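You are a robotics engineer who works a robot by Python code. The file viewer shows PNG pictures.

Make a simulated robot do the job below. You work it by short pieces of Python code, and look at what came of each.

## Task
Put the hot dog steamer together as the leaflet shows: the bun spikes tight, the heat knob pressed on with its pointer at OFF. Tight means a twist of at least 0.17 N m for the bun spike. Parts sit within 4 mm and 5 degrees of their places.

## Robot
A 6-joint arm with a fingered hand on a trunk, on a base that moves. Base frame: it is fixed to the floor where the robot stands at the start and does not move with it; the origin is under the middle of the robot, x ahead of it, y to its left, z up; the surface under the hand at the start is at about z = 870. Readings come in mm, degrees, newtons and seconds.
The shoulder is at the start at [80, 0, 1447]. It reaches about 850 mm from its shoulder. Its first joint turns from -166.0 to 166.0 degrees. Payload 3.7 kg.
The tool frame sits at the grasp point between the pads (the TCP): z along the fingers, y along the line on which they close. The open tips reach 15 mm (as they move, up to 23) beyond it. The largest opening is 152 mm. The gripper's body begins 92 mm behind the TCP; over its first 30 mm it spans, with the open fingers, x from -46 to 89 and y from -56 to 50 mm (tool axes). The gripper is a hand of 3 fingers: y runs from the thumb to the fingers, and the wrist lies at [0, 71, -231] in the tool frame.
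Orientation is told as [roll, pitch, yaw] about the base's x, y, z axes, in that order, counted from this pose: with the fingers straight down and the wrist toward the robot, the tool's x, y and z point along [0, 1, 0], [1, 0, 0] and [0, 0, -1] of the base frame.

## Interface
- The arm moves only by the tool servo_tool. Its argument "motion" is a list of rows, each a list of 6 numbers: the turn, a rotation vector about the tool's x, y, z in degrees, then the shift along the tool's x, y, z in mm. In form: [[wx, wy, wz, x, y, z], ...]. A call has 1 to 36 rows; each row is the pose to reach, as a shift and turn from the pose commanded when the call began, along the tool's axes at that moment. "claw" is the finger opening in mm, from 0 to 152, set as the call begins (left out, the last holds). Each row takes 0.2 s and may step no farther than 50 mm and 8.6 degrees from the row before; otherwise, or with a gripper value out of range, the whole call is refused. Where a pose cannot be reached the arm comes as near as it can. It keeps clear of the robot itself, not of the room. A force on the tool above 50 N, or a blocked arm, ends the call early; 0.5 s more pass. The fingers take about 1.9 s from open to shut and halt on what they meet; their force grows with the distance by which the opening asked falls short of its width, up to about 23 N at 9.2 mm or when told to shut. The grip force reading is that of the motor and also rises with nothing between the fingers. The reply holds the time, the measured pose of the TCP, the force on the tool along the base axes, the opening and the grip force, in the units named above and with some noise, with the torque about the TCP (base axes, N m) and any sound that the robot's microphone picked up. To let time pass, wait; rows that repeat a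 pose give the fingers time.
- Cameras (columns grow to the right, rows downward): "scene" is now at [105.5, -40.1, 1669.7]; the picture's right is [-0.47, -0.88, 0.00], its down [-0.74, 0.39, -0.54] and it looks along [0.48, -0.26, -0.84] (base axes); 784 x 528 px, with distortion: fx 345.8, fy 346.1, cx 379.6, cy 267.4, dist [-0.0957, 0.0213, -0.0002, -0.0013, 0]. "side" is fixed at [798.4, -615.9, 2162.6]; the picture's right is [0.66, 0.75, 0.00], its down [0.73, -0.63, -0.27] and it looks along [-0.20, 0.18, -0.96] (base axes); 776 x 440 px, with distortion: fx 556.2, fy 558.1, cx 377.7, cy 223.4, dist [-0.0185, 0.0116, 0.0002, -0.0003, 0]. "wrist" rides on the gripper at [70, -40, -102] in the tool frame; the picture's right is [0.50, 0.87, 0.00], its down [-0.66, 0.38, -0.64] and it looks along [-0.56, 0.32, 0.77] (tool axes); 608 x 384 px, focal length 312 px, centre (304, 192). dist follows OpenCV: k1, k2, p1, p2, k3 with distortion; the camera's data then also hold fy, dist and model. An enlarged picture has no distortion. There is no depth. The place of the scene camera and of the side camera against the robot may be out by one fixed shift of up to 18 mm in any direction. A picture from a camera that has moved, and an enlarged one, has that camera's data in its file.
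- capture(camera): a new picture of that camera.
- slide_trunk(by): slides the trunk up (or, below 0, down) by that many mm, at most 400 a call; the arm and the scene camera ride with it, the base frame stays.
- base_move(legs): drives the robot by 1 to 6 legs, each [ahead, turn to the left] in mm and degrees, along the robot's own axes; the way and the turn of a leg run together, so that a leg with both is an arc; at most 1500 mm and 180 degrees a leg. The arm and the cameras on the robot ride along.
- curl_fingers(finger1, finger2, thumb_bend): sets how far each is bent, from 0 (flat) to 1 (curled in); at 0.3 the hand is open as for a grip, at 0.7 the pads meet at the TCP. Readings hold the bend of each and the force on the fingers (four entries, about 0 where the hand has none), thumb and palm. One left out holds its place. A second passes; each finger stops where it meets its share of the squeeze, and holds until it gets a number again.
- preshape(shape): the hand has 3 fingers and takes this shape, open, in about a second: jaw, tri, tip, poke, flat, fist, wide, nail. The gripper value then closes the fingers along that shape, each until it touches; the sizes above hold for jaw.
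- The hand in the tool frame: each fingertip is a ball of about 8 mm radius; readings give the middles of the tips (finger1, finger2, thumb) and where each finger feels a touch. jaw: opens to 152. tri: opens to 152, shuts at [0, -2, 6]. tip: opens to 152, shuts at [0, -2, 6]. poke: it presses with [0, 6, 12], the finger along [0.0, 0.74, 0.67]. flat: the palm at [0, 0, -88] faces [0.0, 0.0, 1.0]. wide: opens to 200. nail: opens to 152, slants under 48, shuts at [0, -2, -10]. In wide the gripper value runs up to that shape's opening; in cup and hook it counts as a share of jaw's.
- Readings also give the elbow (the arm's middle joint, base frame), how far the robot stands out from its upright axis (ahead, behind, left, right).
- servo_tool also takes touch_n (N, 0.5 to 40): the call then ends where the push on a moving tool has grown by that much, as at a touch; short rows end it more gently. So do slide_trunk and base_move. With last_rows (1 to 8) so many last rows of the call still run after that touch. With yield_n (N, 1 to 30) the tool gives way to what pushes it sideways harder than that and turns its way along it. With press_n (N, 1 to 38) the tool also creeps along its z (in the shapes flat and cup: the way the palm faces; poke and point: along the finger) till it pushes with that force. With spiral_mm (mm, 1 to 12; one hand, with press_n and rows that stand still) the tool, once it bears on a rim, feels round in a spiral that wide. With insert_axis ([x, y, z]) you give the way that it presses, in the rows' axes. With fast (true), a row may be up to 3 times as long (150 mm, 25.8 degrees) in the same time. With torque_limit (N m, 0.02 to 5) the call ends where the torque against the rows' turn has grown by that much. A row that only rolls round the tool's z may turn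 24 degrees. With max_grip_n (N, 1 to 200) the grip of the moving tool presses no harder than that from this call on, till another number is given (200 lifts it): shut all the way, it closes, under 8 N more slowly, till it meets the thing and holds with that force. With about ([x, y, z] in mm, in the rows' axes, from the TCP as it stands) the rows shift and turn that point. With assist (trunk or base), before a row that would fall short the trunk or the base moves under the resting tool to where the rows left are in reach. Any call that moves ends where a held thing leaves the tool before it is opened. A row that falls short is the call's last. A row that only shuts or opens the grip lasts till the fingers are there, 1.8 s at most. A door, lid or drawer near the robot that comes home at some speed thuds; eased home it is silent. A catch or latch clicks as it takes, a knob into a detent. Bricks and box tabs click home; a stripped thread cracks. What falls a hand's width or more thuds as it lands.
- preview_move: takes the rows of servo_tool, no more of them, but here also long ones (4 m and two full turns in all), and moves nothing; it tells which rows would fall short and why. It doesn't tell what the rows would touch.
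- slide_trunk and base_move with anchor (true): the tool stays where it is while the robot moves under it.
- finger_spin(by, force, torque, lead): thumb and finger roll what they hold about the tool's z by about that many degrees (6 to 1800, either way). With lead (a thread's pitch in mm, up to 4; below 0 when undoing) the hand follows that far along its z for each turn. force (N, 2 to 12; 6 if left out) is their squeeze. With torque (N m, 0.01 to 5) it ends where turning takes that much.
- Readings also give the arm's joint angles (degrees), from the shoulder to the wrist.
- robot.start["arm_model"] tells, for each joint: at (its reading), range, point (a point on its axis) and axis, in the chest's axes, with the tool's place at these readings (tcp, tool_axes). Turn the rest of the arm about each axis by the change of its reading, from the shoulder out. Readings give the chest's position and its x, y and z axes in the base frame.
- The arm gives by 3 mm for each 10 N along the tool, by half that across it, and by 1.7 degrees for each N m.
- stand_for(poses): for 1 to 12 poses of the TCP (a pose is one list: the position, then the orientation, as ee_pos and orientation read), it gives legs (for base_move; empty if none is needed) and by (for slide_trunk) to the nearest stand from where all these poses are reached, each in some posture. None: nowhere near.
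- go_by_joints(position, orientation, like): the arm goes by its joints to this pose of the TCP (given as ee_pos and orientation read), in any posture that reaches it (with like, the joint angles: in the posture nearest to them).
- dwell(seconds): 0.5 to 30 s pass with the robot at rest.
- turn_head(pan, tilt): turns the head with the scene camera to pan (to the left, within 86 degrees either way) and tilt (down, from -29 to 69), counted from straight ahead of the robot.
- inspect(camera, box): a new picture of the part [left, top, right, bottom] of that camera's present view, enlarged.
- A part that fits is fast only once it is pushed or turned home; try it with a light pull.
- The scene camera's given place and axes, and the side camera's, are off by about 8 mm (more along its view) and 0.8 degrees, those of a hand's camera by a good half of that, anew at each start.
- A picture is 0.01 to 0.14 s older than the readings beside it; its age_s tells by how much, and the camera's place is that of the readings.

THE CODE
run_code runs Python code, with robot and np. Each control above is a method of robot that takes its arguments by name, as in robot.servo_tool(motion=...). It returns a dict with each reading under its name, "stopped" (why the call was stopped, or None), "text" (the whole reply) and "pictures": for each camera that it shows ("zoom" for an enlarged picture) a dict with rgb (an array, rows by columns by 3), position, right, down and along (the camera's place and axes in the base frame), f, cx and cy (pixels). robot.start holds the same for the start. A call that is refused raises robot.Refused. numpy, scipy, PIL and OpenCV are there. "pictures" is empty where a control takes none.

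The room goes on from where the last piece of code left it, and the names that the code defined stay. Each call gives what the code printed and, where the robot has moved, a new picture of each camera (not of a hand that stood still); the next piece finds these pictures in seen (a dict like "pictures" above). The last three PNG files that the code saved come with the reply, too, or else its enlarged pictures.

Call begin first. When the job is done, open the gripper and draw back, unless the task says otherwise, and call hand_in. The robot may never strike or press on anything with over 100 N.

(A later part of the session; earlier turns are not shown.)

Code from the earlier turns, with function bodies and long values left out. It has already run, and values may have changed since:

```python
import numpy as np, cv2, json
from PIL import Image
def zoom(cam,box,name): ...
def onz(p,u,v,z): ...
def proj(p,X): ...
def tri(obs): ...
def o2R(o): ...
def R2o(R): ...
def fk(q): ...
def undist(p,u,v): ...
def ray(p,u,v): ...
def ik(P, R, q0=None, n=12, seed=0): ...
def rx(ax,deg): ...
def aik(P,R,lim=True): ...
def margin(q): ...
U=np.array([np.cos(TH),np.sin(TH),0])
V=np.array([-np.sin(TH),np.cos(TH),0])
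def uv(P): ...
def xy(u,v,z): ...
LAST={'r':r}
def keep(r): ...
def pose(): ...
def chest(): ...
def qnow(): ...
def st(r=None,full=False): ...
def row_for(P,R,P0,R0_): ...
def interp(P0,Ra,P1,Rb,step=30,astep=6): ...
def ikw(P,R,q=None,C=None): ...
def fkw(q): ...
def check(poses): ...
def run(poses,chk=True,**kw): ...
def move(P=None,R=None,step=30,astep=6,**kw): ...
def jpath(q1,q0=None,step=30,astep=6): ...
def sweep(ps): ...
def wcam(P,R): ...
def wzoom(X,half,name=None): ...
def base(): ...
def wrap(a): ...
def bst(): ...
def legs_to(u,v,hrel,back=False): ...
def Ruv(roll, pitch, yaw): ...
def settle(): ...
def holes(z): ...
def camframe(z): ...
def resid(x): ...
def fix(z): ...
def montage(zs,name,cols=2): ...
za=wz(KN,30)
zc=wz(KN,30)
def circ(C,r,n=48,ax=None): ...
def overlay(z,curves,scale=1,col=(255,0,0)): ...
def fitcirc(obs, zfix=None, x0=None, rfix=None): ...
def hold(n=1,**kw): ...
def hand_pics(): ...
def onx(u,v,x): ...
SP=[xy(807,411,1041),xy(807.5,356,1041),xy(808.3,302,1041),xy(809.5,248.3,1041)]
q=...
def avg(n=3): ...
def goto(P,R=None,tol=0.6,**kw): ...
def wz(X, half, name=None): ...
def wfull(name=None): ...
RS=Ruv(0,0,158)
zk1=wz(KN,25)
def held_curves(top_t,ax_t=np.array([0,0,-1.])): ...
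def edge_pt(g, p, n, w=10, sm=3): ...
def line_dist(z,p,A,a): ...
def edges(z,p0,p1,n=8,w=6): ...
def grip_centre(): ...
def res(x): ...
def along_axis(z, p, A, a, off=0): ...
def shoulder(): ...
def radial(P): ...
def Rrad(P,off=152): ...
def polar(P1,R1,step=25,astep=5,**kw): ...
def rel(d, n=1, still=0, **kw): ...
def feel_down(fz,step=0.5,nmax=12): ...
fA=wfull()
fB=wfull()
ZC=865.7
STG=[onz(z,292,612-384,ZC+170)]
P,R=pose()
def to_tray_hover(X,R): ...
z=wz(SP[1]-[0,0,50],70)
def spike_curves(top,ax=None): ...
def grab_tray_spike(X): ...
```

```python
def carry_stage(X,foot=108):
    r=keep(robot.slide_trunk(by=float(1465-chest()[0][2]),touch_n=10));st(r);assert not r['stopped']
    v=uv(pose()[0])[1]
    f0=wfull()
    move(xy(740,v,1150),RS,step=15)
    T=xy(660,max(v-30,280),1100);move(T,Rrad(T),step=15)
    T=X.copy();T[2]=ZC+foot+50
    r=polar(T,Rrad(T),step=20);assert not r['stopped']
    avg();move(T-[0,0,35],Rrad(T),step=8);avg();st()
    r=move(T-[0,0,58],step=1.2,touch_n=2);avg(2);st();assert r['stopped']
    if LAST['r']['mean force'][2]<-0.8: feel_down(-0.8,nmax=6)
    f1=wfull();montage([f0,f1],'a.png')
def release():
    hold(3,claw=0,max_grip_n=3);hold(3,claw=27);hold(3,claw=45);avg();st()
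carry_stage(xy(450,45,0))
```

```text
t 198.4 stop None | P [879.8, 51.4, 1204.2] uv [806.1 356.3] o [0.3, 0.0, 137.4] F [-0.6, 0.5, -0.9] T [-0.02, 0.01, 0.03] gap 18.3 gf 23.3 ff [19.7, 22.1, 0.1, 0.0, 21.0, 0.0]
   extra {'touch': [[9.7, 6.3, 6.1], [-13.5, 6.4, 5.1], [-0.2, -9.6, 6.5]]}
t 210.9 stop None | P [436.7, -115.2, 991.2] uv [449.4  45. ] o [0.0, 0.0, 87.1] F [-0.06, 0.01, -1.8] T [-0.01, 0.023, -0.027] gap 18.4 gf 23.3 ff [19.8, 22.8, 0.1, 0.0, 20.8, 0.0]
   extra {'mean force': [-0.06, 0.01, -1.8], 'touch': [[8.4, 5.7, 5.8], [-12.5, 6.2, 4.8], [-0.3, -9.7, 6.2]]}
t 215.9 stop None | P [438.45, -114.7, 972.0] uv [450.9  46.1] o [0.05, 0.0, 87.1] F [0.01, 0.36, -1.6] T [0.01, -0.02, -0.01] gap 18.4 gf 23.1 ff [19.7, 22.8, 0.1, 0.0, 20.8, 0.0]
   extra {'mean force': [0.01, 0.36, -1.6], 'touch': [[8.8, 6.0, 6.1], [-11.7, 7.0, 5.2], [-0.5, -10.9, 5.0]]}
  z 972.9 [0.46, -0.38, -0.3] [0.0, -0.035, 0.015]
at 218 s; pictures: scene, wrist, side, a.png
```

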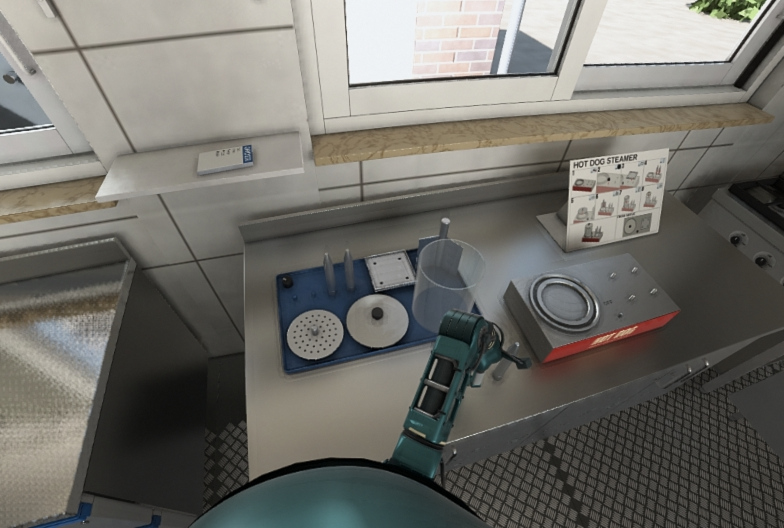

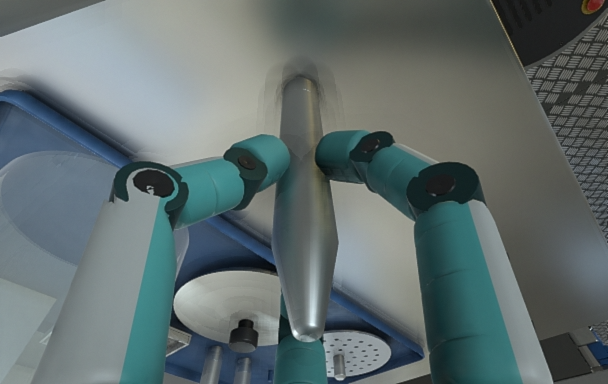

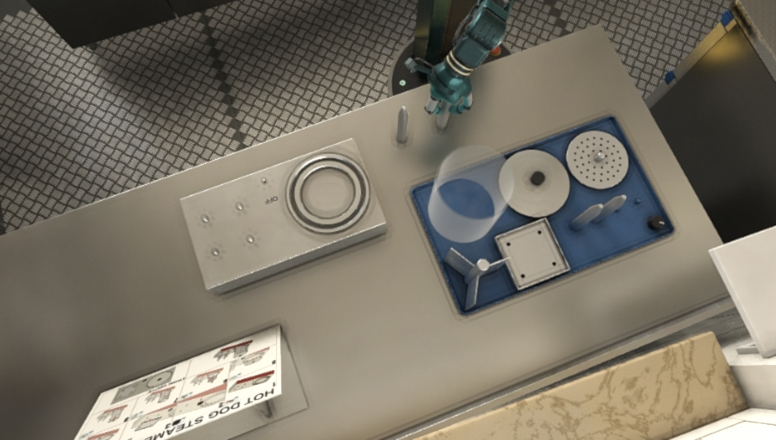

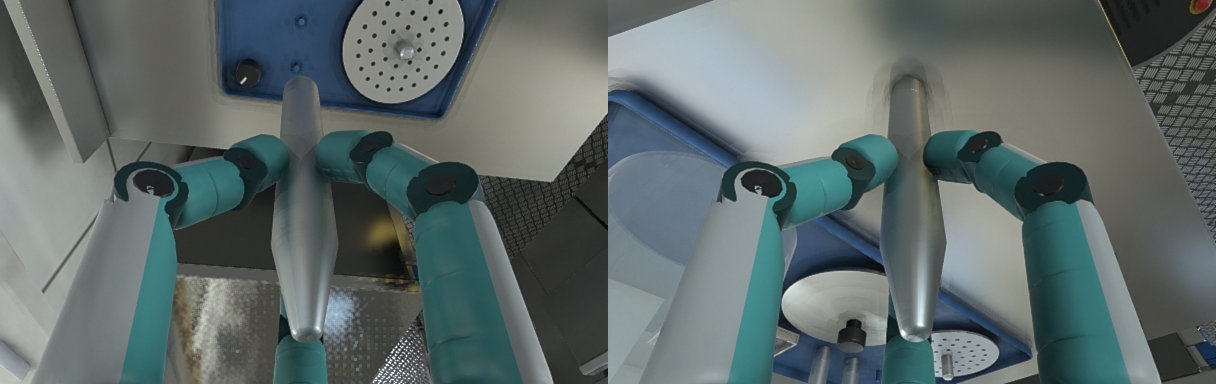

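```python
release();P,R=pose();STG.append(np.r_[P[:2],ZC+170])
st(move(np.r_[P[:2],1078],step=10))
fz=wfull()
T=xy(620,200,1130);st(polar(T,Rrad(T)))
X1,e=tri([(za,1003-608,226),(zc,934-608,1040-768),(zk1,288,611-384)]);print('pointer in',uv(X1),e)
X2,e=tri([(za,1013-608,264),(zc,909-608,1084-768),(zk1,242,669-384)]);print('pointer out',uv(X2),e)
zt=(X1[2]+X2[2])/2
C,rk,e=fitcirc([(zk1,[(190,570-384),(215,650-384),(320,705-384),(405,665-384),(420,600-384),(290,470-384),(215,505-384)])],zfix=zt);print(uv(C),rk,e);KN=C
d=uv(onz(zk1,242,669-384,zt)-onz(zk1,288,611-384,zt));print('pointer dir',np.degrees(np.arctan2(d[1],d[0])))
Image.fromarray(np.hstack([overlay(zk1,[circ(KN,rk),circ(np.r_[KN[:2],869],17),circ(KN-[0,0,12],17)]),fz['rgb']])).save('a.png')
c,A=chest()
for yaw in (150,165,-165,-150):
  for p in (-8,-10,-12,-14,-16,-18):
    print(yaw,p,[None if (q:=ikw(KN,Ruv(0,p,yaw),C=(np.r_[c[:2],cz],A))) is None else int(q[2]) for cz in (1120,1160,1200,1240)])
```

```text
t 222.9 stop None | P [438.3, -114.43, 972.3] uv [450.6  46.3] o [0.0, 0.0, 87.1] F [-0.28, -0.0, 0.16] T [0.0, 0.007, -0.013] gap 43.2 gf 0.0 ff [0.1, 0.0, 0.0, 0.0, 0.0, 0.0]
   extra {'mean force': [-0.28, -0.0, 0.16]}
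t 225.5 stop None | P [439.8, -115.5, 1078.5] uv [452.4  45.8] o [0.0, 0.0, 87.1] F [0.5, -0.8, -0.3] T [0.04, 0.03, -0.01] gap 43.2 gf 0.1 ff [0.0, 0.1, 0.0, 0.0, 0.0, 0.0]
   extra {"joints allow a turn about the tool's z of": [40.0, -20.0]}
t 228.2 stop None | P [648.8, -29.6, 1129.8] uv [618.1 199.5] o [0.2, 0.1, 115.4] F [0.7, 0.1, 0.1] T [-0.01, 0.01, -0.02] gap 43.2 gf 0.0 ff [0.1, 0.0, 0.0, 0.0, 0.1, 0.0]
   extra {"joints allow a turn about the tool's z of": [50.0, -10.0]}
pointer in [870.69 429.18 895.04] [0.7, 1.4, 0.9]
pointer out [876.79 437.46 895.56] [0.8, 1.5, 0.9]
[867.69 425.71 895.3 ] 14.826181965044068 0.23914030793573637
pointer dir 53.81033124624604
150 -8 [None, None, None, None]
150 -10 [None, None, None, None]
150 -12 [None, None, None, None]
150 -14 [None, None, None, None]
150 -16 [None, None, None, None]
150 -18 [29, 25, None, None]
165 -8 [None, None, None, None]
165 -10 [None, None, None, None]
165 -12 [None, None, None, None]
165 -14 [23, None, None, None]
165 -16 [33, 30, 19, None]
165 -18 [39, 37, 30, None]
-165 -8 [None, None, None, None]
-165 -10 [None, None, None, None]
-165 -12 [17, None, None, None]
-165 -14 [31, 28, None, None]
-165 -16 [38, 36, 29, None]
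-165 -18 [44, 41, 36, 26]
-150 -8 [None, None, None, None]
-150 -10 [None, None, None, None]
-150 -12 [None, None, None, None]
-150 -14 [23, 14, None, None]
-150 -16 [33, 30, 21, None]
-150 -18 [40, 37, 31, None]
at 228 s; pictures: scene, wrist, side, a.png
```

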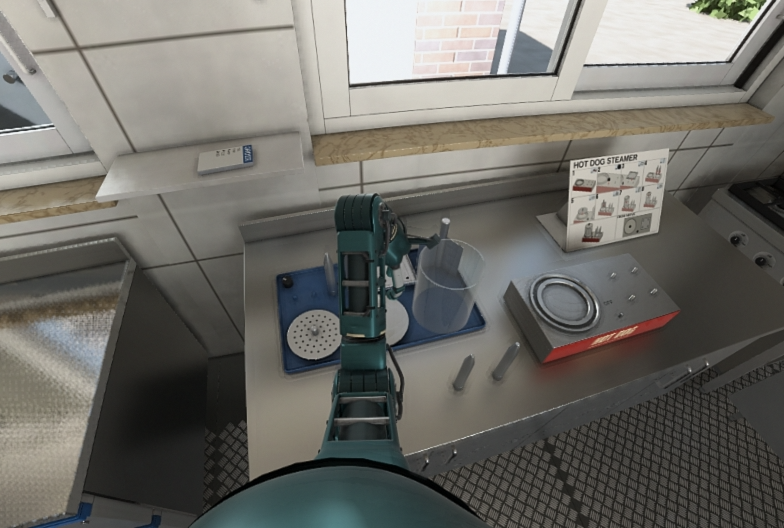

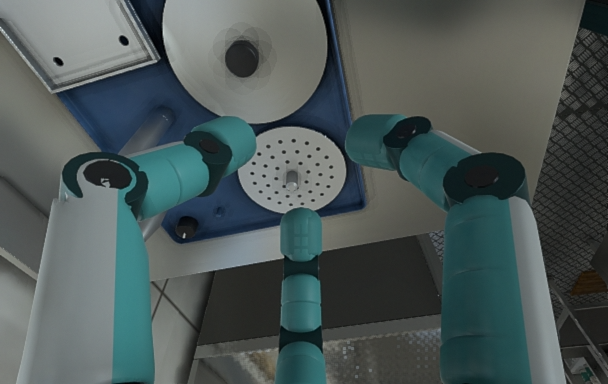

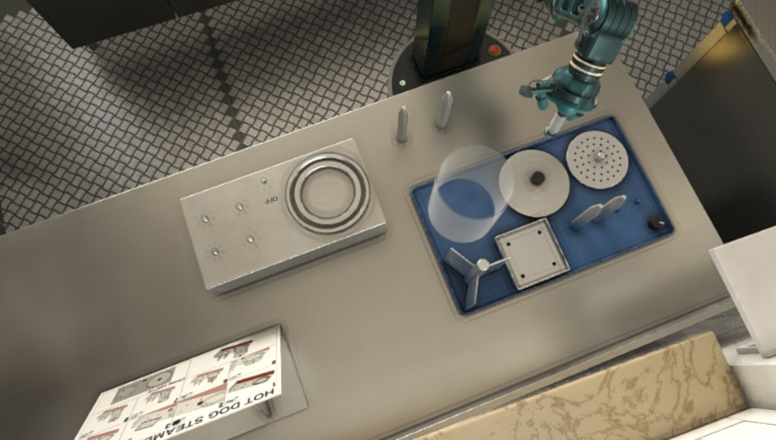

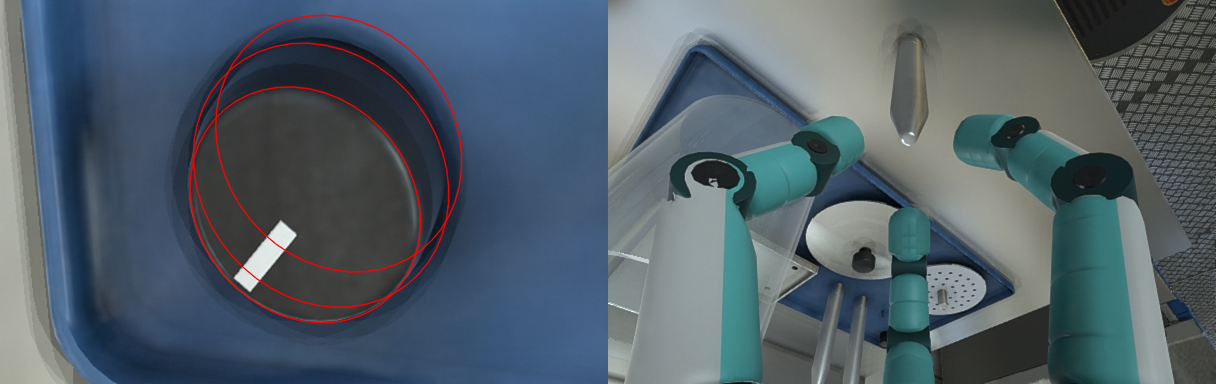

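```python
RK=Ruv(0,-16,168)
st(polar(xy(720,400,1110),Ruv(0,-8,160)))
st(move(xy(780,425,1090),RK))
st(keep(robot.slide_trunk(by=float(1350-chest()[0][2]),anchor=True)))
st(goto(np.r_[KN[:2],1090],RK));bst()
zk2=wz(KN,45)
st(keep(robot.slide_trunk(by=-130,touch_n=3)));avg();st()
zk3=wz(KN,45)
montage([overlay(z_,[circ(KN,rk),circ(np.r_[KN[:2],871],16)],2) for z_ in (zk2,zk3)],'a.png',1)
```

```text
t 230.8 stop None | P [816.3, 123.0, 1112.7] uv [721.5 401.1] o [-2.9, 7.4, 138.9] F [-0.2, 0.0, 0.0] T [0.01, -0.01, -0.06] gap 43.2 gf 0.0 ff [0.0, 0.1, 0.1, 0.0, 0.0, 0.1]
   extra {"joints allow a turn about the tool's z of": [110.0, -20.0]}
t 231.7 stop None | P [878.4, 125.0, 1090.6] uv [779.  424.7] o [-3.5, 15.7, 146.9] F [0.2, -0.7, 0.4] T [-0.02, -0.01, -0.01] gap 43.2 gf 0.0 ff [0.0, 0.0, 0.0, 0.0, 0.1, 0.0]
   extra {"joints allow a turn about the tool's z of": [80.0, -10.0]}
t 234.0 stop None | P [878.5, 124.9, 1090.8] uv [779.1 424.6] o [-3.6, 15.8, 146.9] F [1.1, 0.3, 0.2] T [-0.01, 0.0, 0.03] gap 43.2 gf 0.0 ff [0.0, 0.0, 0.1, 0.0, 0.0, 0.1]
t 240.4 stop None | P [961.0, 94.73, 1090.13] uv [867.  425.3] o [-3.3, 15.73, 146.8] F [0.04, -0.18, -0.1] T [0.003, -0.003, 0.013] gap 43.2 gf 0.0 ff [0.0, 0.1, 0.0, 0.0, 0.0, 0.0]
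   extra {'mean force': [0.04, -0.18, -0.1]}
base uv [ 70.6 337.4] head rel 1.1 chest z 1352.7 q [  -8.9   70.3   32.3  -21.2  -50.3 -150.9]
t 249.0 stop None | P [962.1, 94.6, 960.8] uv [868.  425.5] o [-3.3, 15.7, 146.8] F [-0.1, 0.7, 0.1] T [0.02, -0.02, 0.01] gap 43.2 gf 0.1 ff [0.0, 0.0, 0.1, 0.1, 0.0, 0.1]
t 250.5 stop None | P [961.97, 94.37, 960.8] uv [868.  425.3] o [-3.3, 15.7, 146.8] F [-0.23, -0.08, 0.04] T [0.007, -0.007, 0.0] gap 43.2 gf 0.1 ff [0.0, 0.0, 0.0, 0.1, 0.0, 0.0]
   extra {'mean force': [-0.23, -0.08, 0.04]}
at 251 s; pictures: scene, wrist, side, a.png
```

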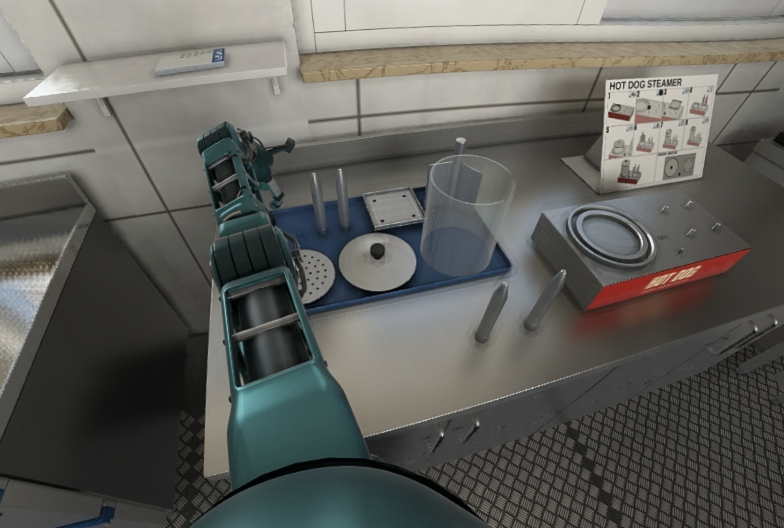

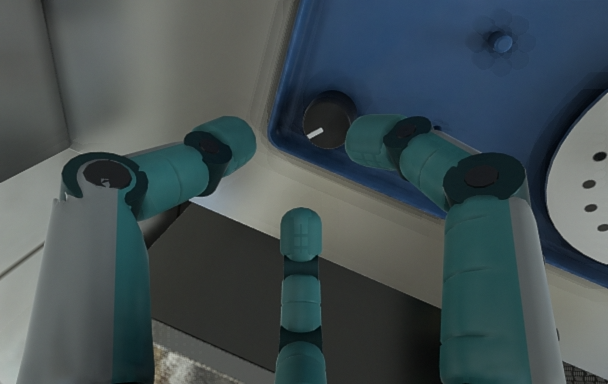

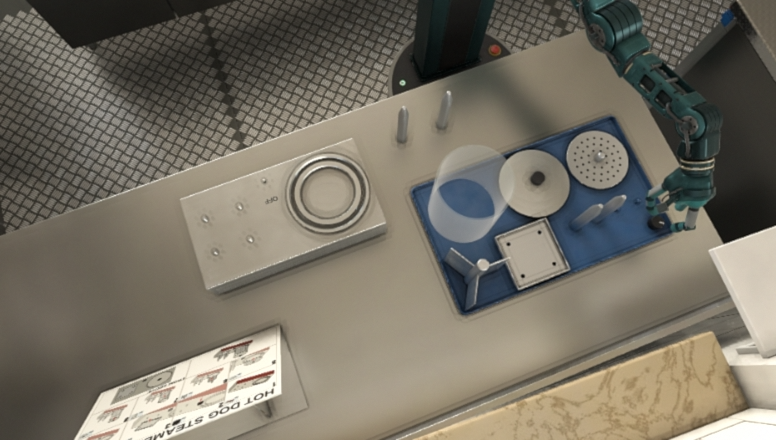

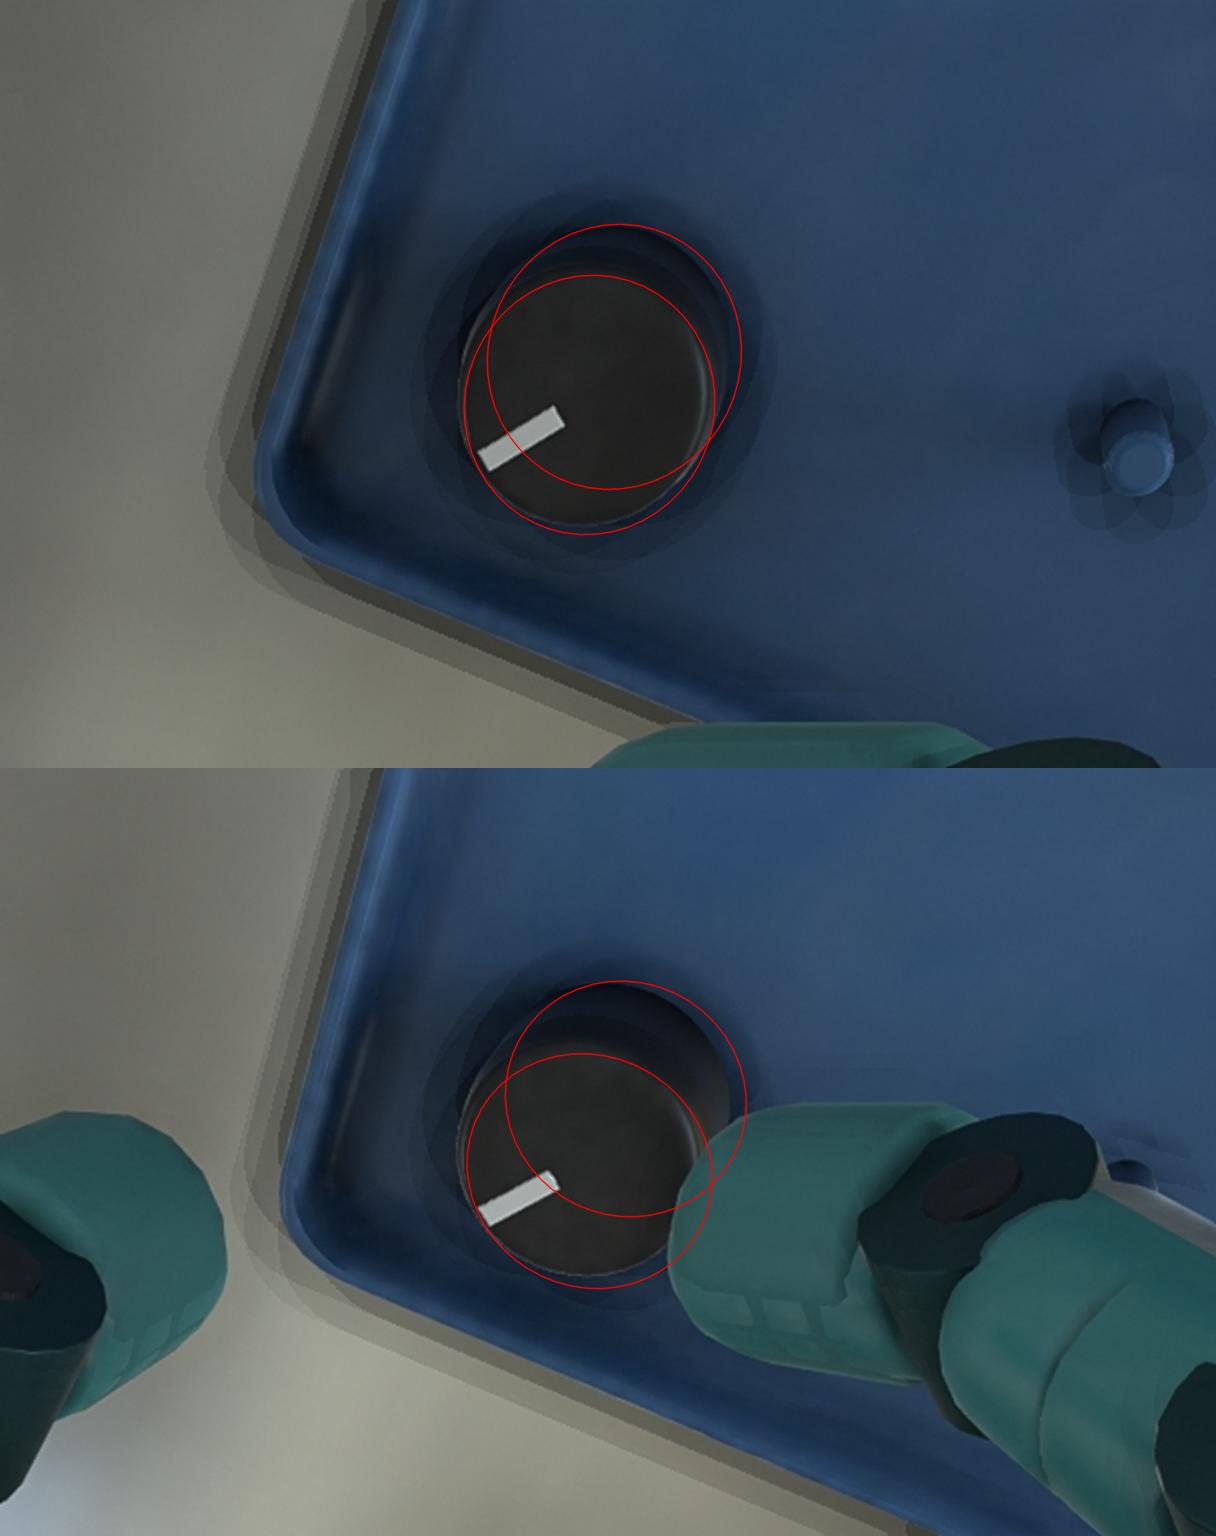

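```python
X1,e=tri([(za,1003-608,226),(zk1,288,611-384),(zk2,560/2,416/2),(zk3,554/2,(1180-768)/2)]);print('pointer in',uv(X1),e)
X2,e=tri([(za,1013-608,264),(zk1,242,669-384),(zk2,484/2,462/2),(zk3,484/2,(1217-768)/2)]);print('pointer out',uv(X2),e)
zt=(X1[2]+X2[2])/2
C,rk,e=fitcirc([(zk3,[(457/2,(1150-768)/2),(490/2,(1235-768)/2),(590/2,(1276-768)/2),(660/2,(1255-768)/2),(700/2,(1150-768)/2),(580/2,(1040-768)/2)]),(zk2,[(458/2,390/2),(580/2,525/2),(710/2,400/2),(590/2,265/2)])],zfix=zt);print(uv(C),rk,e);KN=C
X,e=tri([(zk2,280/2,530/2),(zk3,300/2,(1245-768)/2),(za,1000-608,308)]);print('corner',uv(X),e)
for p in [(385,850),(310,1130),(420,1310),(850,1500)]: print('rim',uv(onz(zk3,p[0]/2,(p[1]-768)/2,878)))
for zz in (867,869,871,873): 
    print(zz,[np.linalg.norm(onz(zk3,p[0]/2,(p[1]-768)/2,zz)[:2]-KN[:2]).round(1) for p in [(615,982),(690,1015),(728,1090),(540,1005)]])
```

```text
pointer in [870.57 428.67 894.26] [0.9, 0.3, 0.6, 0.8]
pointer out [876.91 437.03 894.36] [0.8, 0.5, 0.5, 0.8]
[869.17 425.24 894.31] 14.909568074706986 0.4108115054741237
corner [899.94 455.77 885.92] [1.8, 0.7, 1.8]
rim [905.82 405.31 878.  ]
rim [905.39 443.75 878.  ]
rim [883.03 463.07 878.  ]
rim [816.14 463.57 878.  ]
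867 [np.float64(13.7), np.float64(13.3), np.float64(14.3), np.float64(14.9)]
869 [np.float64(14.3), np.float64(13.9), np.float64(14.6), np.float64(15.1)]
871 [np.float64(14.9), np.float64(14.6), np.float64(14.8), np.float64(15.2)]
873 [np.float64(15.5), np.float64(15.2), np.float64(15.1), np.float64(15.4)]
at 251 s; pictures: none, as the robot has not moved
```

```python
for zz in (872,876,880,884,888):
    print(zz,'back: za',uv(onz(za,640-608,99,zz))[0].round(1),uv(onz(za,940-608,287,zz))[0].round(1),'zk3',uv(onz(zk3,362/2,(870-768)/2,zz))[0].round(1),uv(onz(zk3,290/2,(1140-768)/2,zz))[0].round(1),'zk1',uv(onz(zk1,25,100,zz))[0].round(1))
def line_uv(a,b,n=10): return [xy(*(np.array(a)+(np.array(b)-a)*k/n)) for k in range(n+1)]
zr=wz(xy(890,450,880),22)
Image.fromarray(np.vstack([cv2.resize(za['rgb'],None,fx=2,fy=2),cv2.resize(zr['rgb'],None,fx=2,fy=2)])).save('a.png')
```

```text
872 back: za 922.0 922.5 zk3 909.3 909.1 zk1 909.7
876 back: za 916.5 917.0 zk3 908.4 908.2 zk1 908.5
880 back: za 911.1 911.6 zk3 907.4 907.2 zk1 907.3
884 back: za 905.6 906.1 zk3 906.4 906.2 zk1 906.1
888 back: za 900.2 900.6 zk3 905.5 905.3 zk1 904.9
at 251 s; pictures: a.png
```

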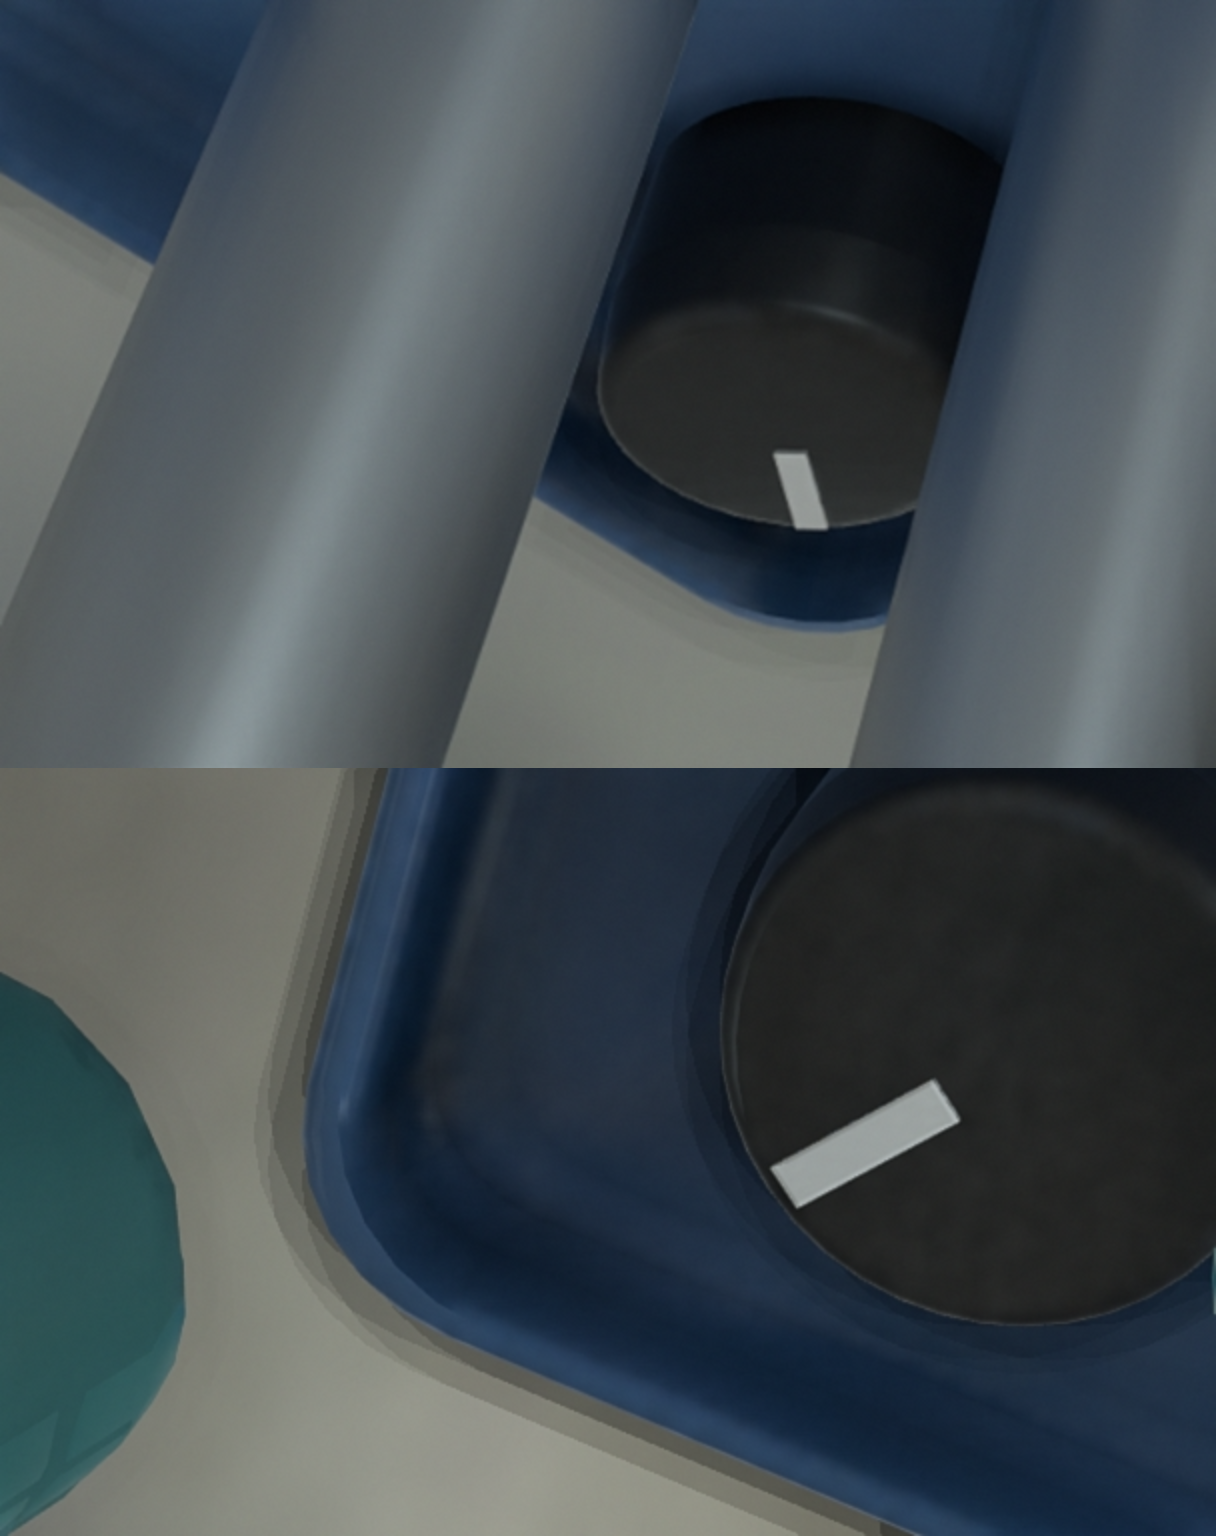

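```python
RK=Ruv(0,-15.5,182)
G=np.r_[KN[:2],884.2]-RK@np.array([0,0,6.])
P,R=pose()
print(ikw(np.r_[G[:2],P[2]],RK))
hold(3,claw=39)
st(goto(np.r_[G[:2],P[2]],RK));bst()
r=keep(robot.slide_trunk(by=float(G[2]+22-pose()[0][2]),touch_n=3));avg();st()
P,R=pose();print('err',uv(P-G),[uv(P+R@np.array(t)).round(1) for t in LAST['r']['fingertips']],uv(KN))
z=wz(KN,45)
Image.fromarray(overlay(z,[circ(KN,15)],2)).save('a.png')
```

```text
None
Traceback (most recent call last):
  File "code42", line 7, in <module>
    st(goto(np.r_[G[:2],P[2]],RK));bst()
       ~~~~^^^^^^^^^^^^^^^^^^^^^^
  File "code26", line 16, in goto
    r=move(P,R,**kw)
  File "code12", line 53, in move
    return run(interp(P0,Ra,P,R,step,astep),**kw)
  File "code12", line 43, in run
    if e: raise Exception(e)
          ^^^^^^^^^^^^^^^^^^
Exception: unreachable at 2/3
at 251 s; pictures: scene, wrist, side
```

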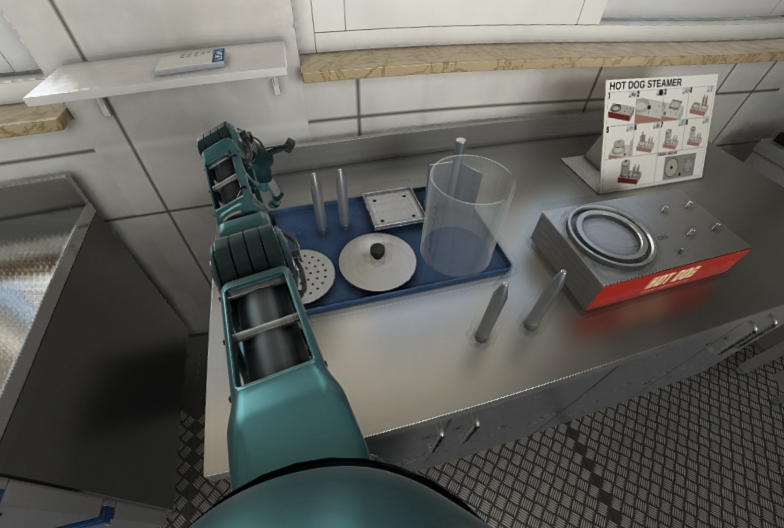

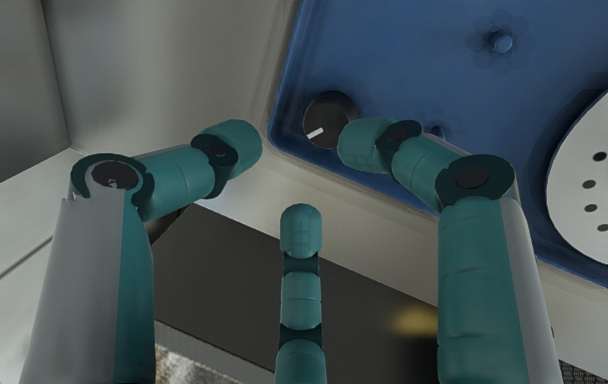

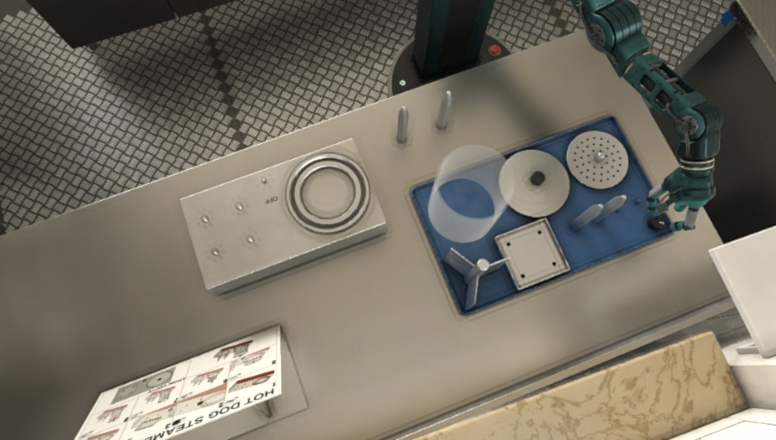

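```python
P,R=pose()
for y in (174,176,178,180): print(y,ikw(np.r_[G[:2],P[2]],Ruv(0,-15.5,y)))
RK=Ruv(0,-15.5,178)
G=np.r_[KN[:2],884.2]-RK@np.array([0,0,6.])-0.5*V
st(goto(np.r_[G[:2],P[2]],RK));bst()
r=keep(robot.slide_trunk(by=float(G[2]+22-pose()[0][2]),touch_n=3));avg();st()
P,R=pose();print('err',uv(P-G),[uv(P+R@np.array(t)).round(1) for t in LAST['r']['fingertips']],uv(KN))
z=wz(KN,45)
Image.fromarray(overlay(z,[circ(KN,15)],2)).save('a.png')
```

```text
174 [  -7.97   69.9    33.32  -14.88  -49.52 -160.4 ]
176 [  -7.74   69.62   33.95  -12.96  -49.41 -163.37]
178 [  -7.51   69.38   34.47  -11.02  -49.3  -166.34]
180 [  -7.27   69.2    34.89   -9.08  -49.22 -169.31]
t 257.7 stop None | P [962.4, 93.5, 961.0] uv [868.7 424.6] o [-0.6, 15.4, 157.6] F [-0.12, -0.09, 0.14] T [0.017, 0.007, -0.033] gap 37.9 gf 0.0 ff [0.0, 0.0, 0.0, 0.0, 0.0, 0.0]
   extra {'mean force': [-0.12, -0.09, 0.14]}
base uv [ 70.5 337.9] head rel 1.1 chest z 1222.8 q [  -7.4   70.1   33.1  -10.9  -48.7 -166.5]
t 263.1 stop None | P [962.03, 93.8, 912.33] uv [868.3 424.8] o [-0.6, 15.43, 157.6] F [-0.12, -0.03, 0.01] T [0.003, -0.007, -0.003] gap 37.9 gf 0.0 ff [0.0, 0.1, 0.0, 0.0, 0.0, 0.0]
   extra {'mean force': [-0.12, -0.03, 0.01]}
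err [ 0.69  0.03 22.35] [array([856. , 401.2, 902. ]), array([857.4, 450. , 903.2]), array([897.5, 423.6, 912.8])] [869.17 425.24 894.31]
at 263 s; pictures: scene, wrist, side, a.png
```

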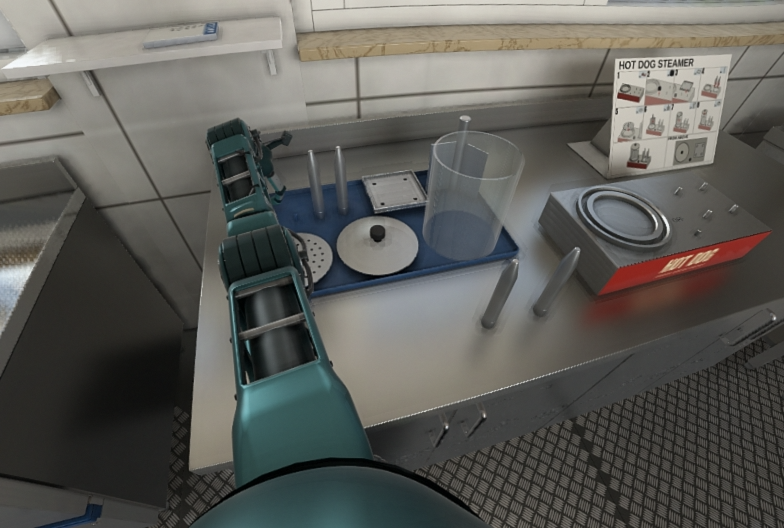

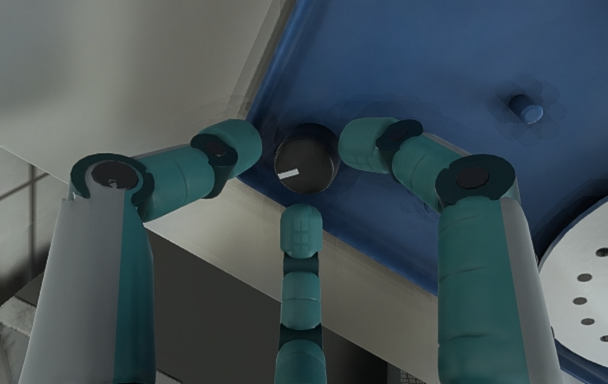

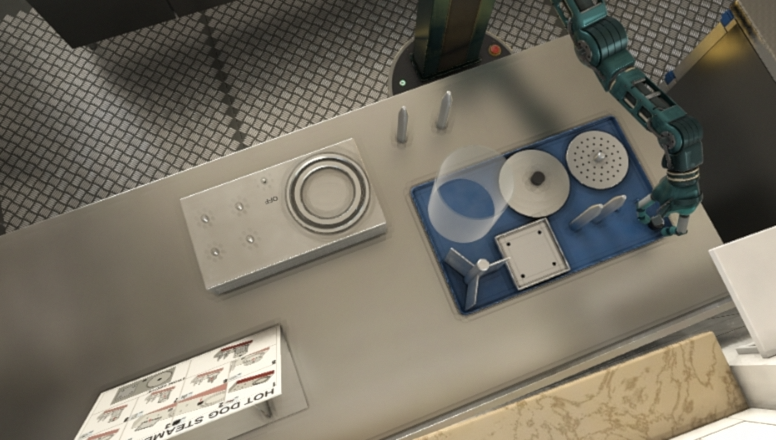

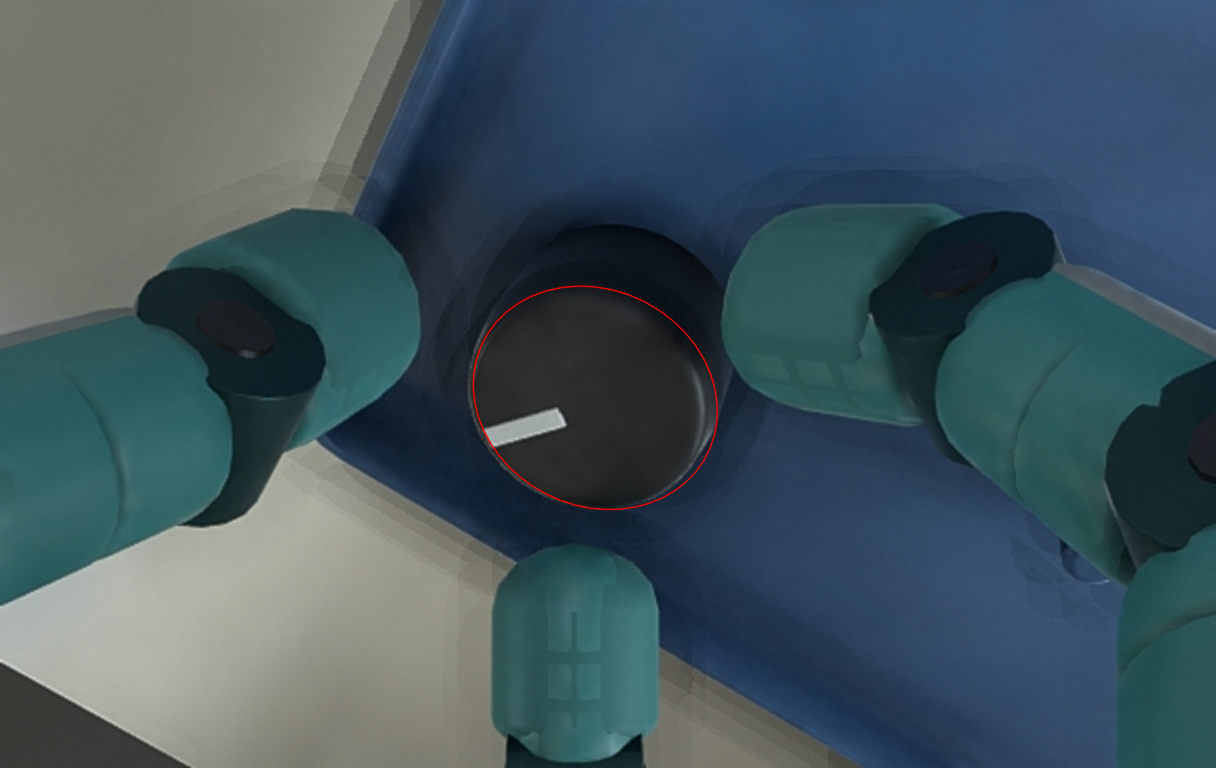

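```python
hold(4,claw=35.5);avg(2);P,R=pose();print(LAST['r']['finger_gap'],[uv(P+R@np.array(t)).round(1) for t in LAST['r']['fingertips']])
r=keep(robot.slide_trunk(by=-12,touch_n=2));st(r);avg(2)
if not r['stopped']:
    r=keep(robot.slide_trunk(by=float(G[2]-pose()[0][2]),touch_n=2));st(r);avg(2)
st();P,R=pose();print('err',uv(P-G),[uv(P+R@np.array(t)).round(1) for t in LAST['r']['fingertips']])
z=wz(KN,45)
Image.fromarray(overlay(z,[circ(KN,15)],2)).save('a.png')
```

```text
35.2 [array([856.8, 402.9, 903.2]), array([858.1, 446.8, 903.7]), array([894.5, 423.1, 913.9])]
t 266.4 stop None | P [961.8, 93.7, 899.2] uv [868.1 424.6] o [-0.6, 15.4, 157.6] F [-0.1, -0.4, -0.4] T [0.0, 0.0, 0.02] gap 35.2 gf 0.0 ff [0.0, 0.0, 0.0, 0.0, 0.1, 0.0]
t 268.6 stop the force on the tool changed by as much as was asked; the commanded pose is now the measured one | P [961.4, 93.4, 894.7] uv [867.8 424.2] o [-0.6, 15.4, 157.6] F [-0.3, -0.8, 0.3] T [0.04, 0.02, 0.0] gap 35.3 gf 0.1 ff [0.0, 0.6, 0.0, 0.1, 0.0, 0.0]
   extra {'touch': [None, [-35.0, 18.5, 3.8], None]}
t 269.6 stop None | P [961.4, 93.25, 895.0] uv [867.9 424. ] o [-0.6, 15.4, 157.6] F [-0.3, -0.99, 0.38] T [0.01, 0.015, 0.02] gap 35.0 gf 0.1 ff [0.0, 1.3, 0.0, 0.0, 0.0, 0.1]
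   extra {'mean force': [-0.3, -0.99, 0.38], 'touch': [None, [-34.7, 18.8, 3.7], None]}
err [ 0.29 -0.71  5.02] [array([856.5, 402.2, 885.9]), array([857.7, 446. , 886.4]), array([894.2, 422.4, 896.5])]
at 270 s; pictures: scene, wrist, side, a.png
```

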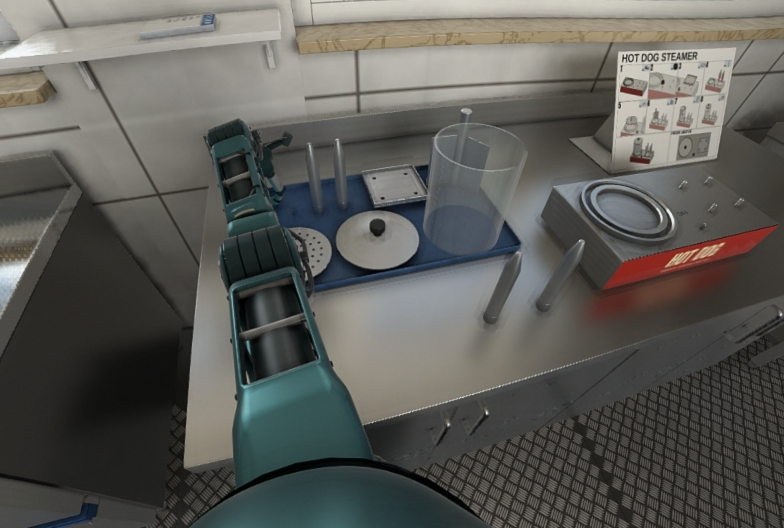

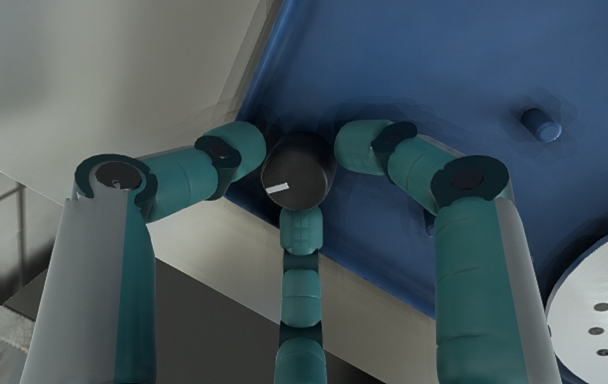

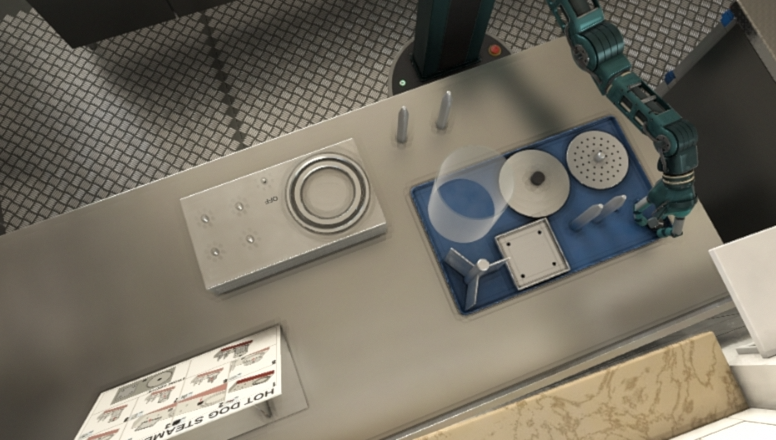

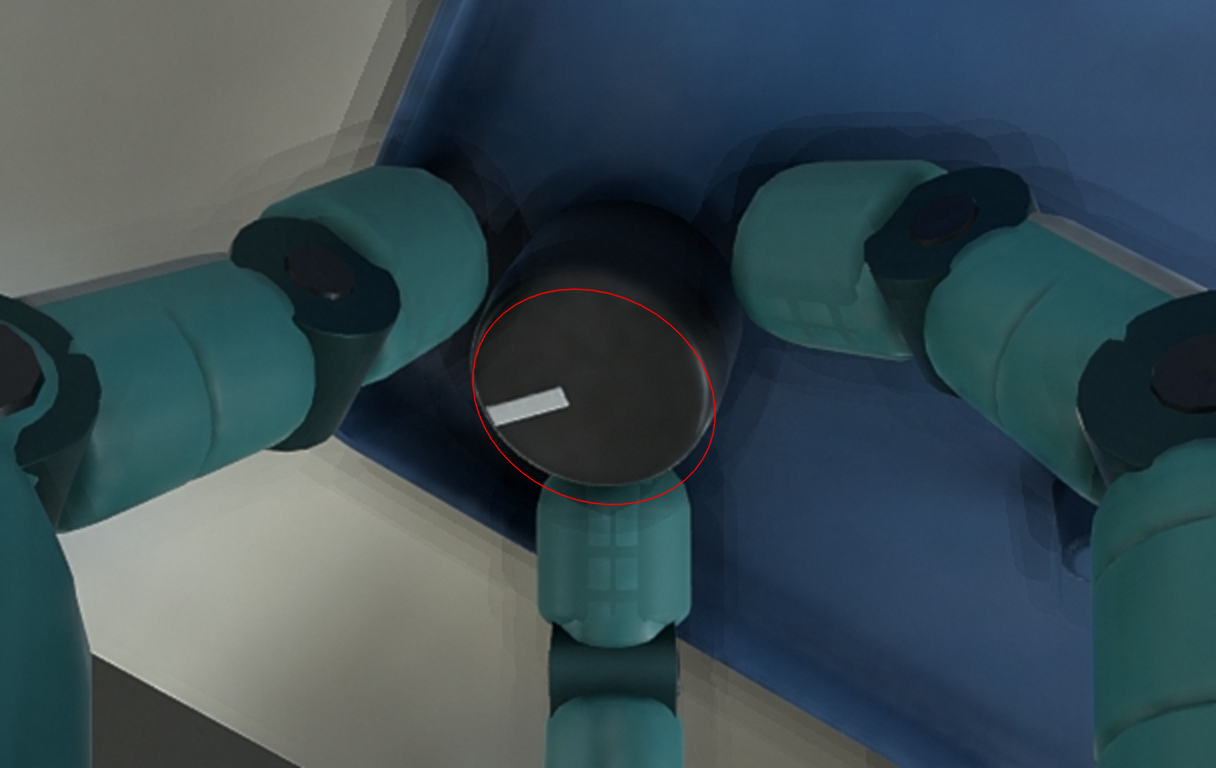

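```python
r=rel(-3*U-6*V,n=6,touch_n=4);avg(2);st()
r=keep(robot.slide_trunk(by=float(G[2]-pose()[0][2]),touch_n=2));st(r);avg(2)
st();P,R=pose();print('err',uv(P-G),[uv(P+R@np.array(t)).round(1) for t in LAST['r']['fingertips']])
z=wz(KN,45)
Image.fromarray(overlay(z,[circ(KN-3*U-7*V,15)],2)).save('a.png')
```

```text
t 272.2 stop None | P [956.5, 88.7, 893.75] uv [864.9 418.1] o [-0.6, 15.4, 157.6] F [0.3, -0.03, 0.28] T [0.01, -0.005, 0.015] gap 35.6 gf 0.0 ff [0.0, 0.1, 0.0, 0.0, 0.2, 0.1]
   extra {'mean force': [0.3, -0.03, 0.28]}
t 273.2 stop the force on the tool changed by as much as was asked; the commanded pose is now the measured one | P [956.4, 89.3, 894.5] uv [864.6 418.6] o [-0.5, 15.4, 157.6] F [1.1, 0.9, -0.2] T [-0.07, -0.01, 0.01] gap 35.9 gf 0.0 ff [0.5, 0.1, 0.0, 0.0, 0.1, 0.0]
   extra {'touch': [[19.1, 17.6, 15.7], None, None]}
t 274.4 stop None | P [956.35, 89.45, 894.35] uv [864.5 418.7] o [-0.6, 15.4, 157.6] F [0.08, -0.19, 0.8] T [0.0, -0.015, 0.0] gap 36.1 gf 0.0 ff [0.4, 0.0, 0.0, 0.0, 0.1, 0.1]
   extra {'mean force': [0.08, -0.19, 0.8], 'touch': [[19.1, 16.9, 16.3], None, None]}
err [-3.11 -6.03  4.37] [array([853.1, 396.5, 885.5]), array([854.4, 442.7, 884.9]), array([890.8, 417.1, 895.9])]
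at 274 s; pictures: scene, wrist, side, a.png
```

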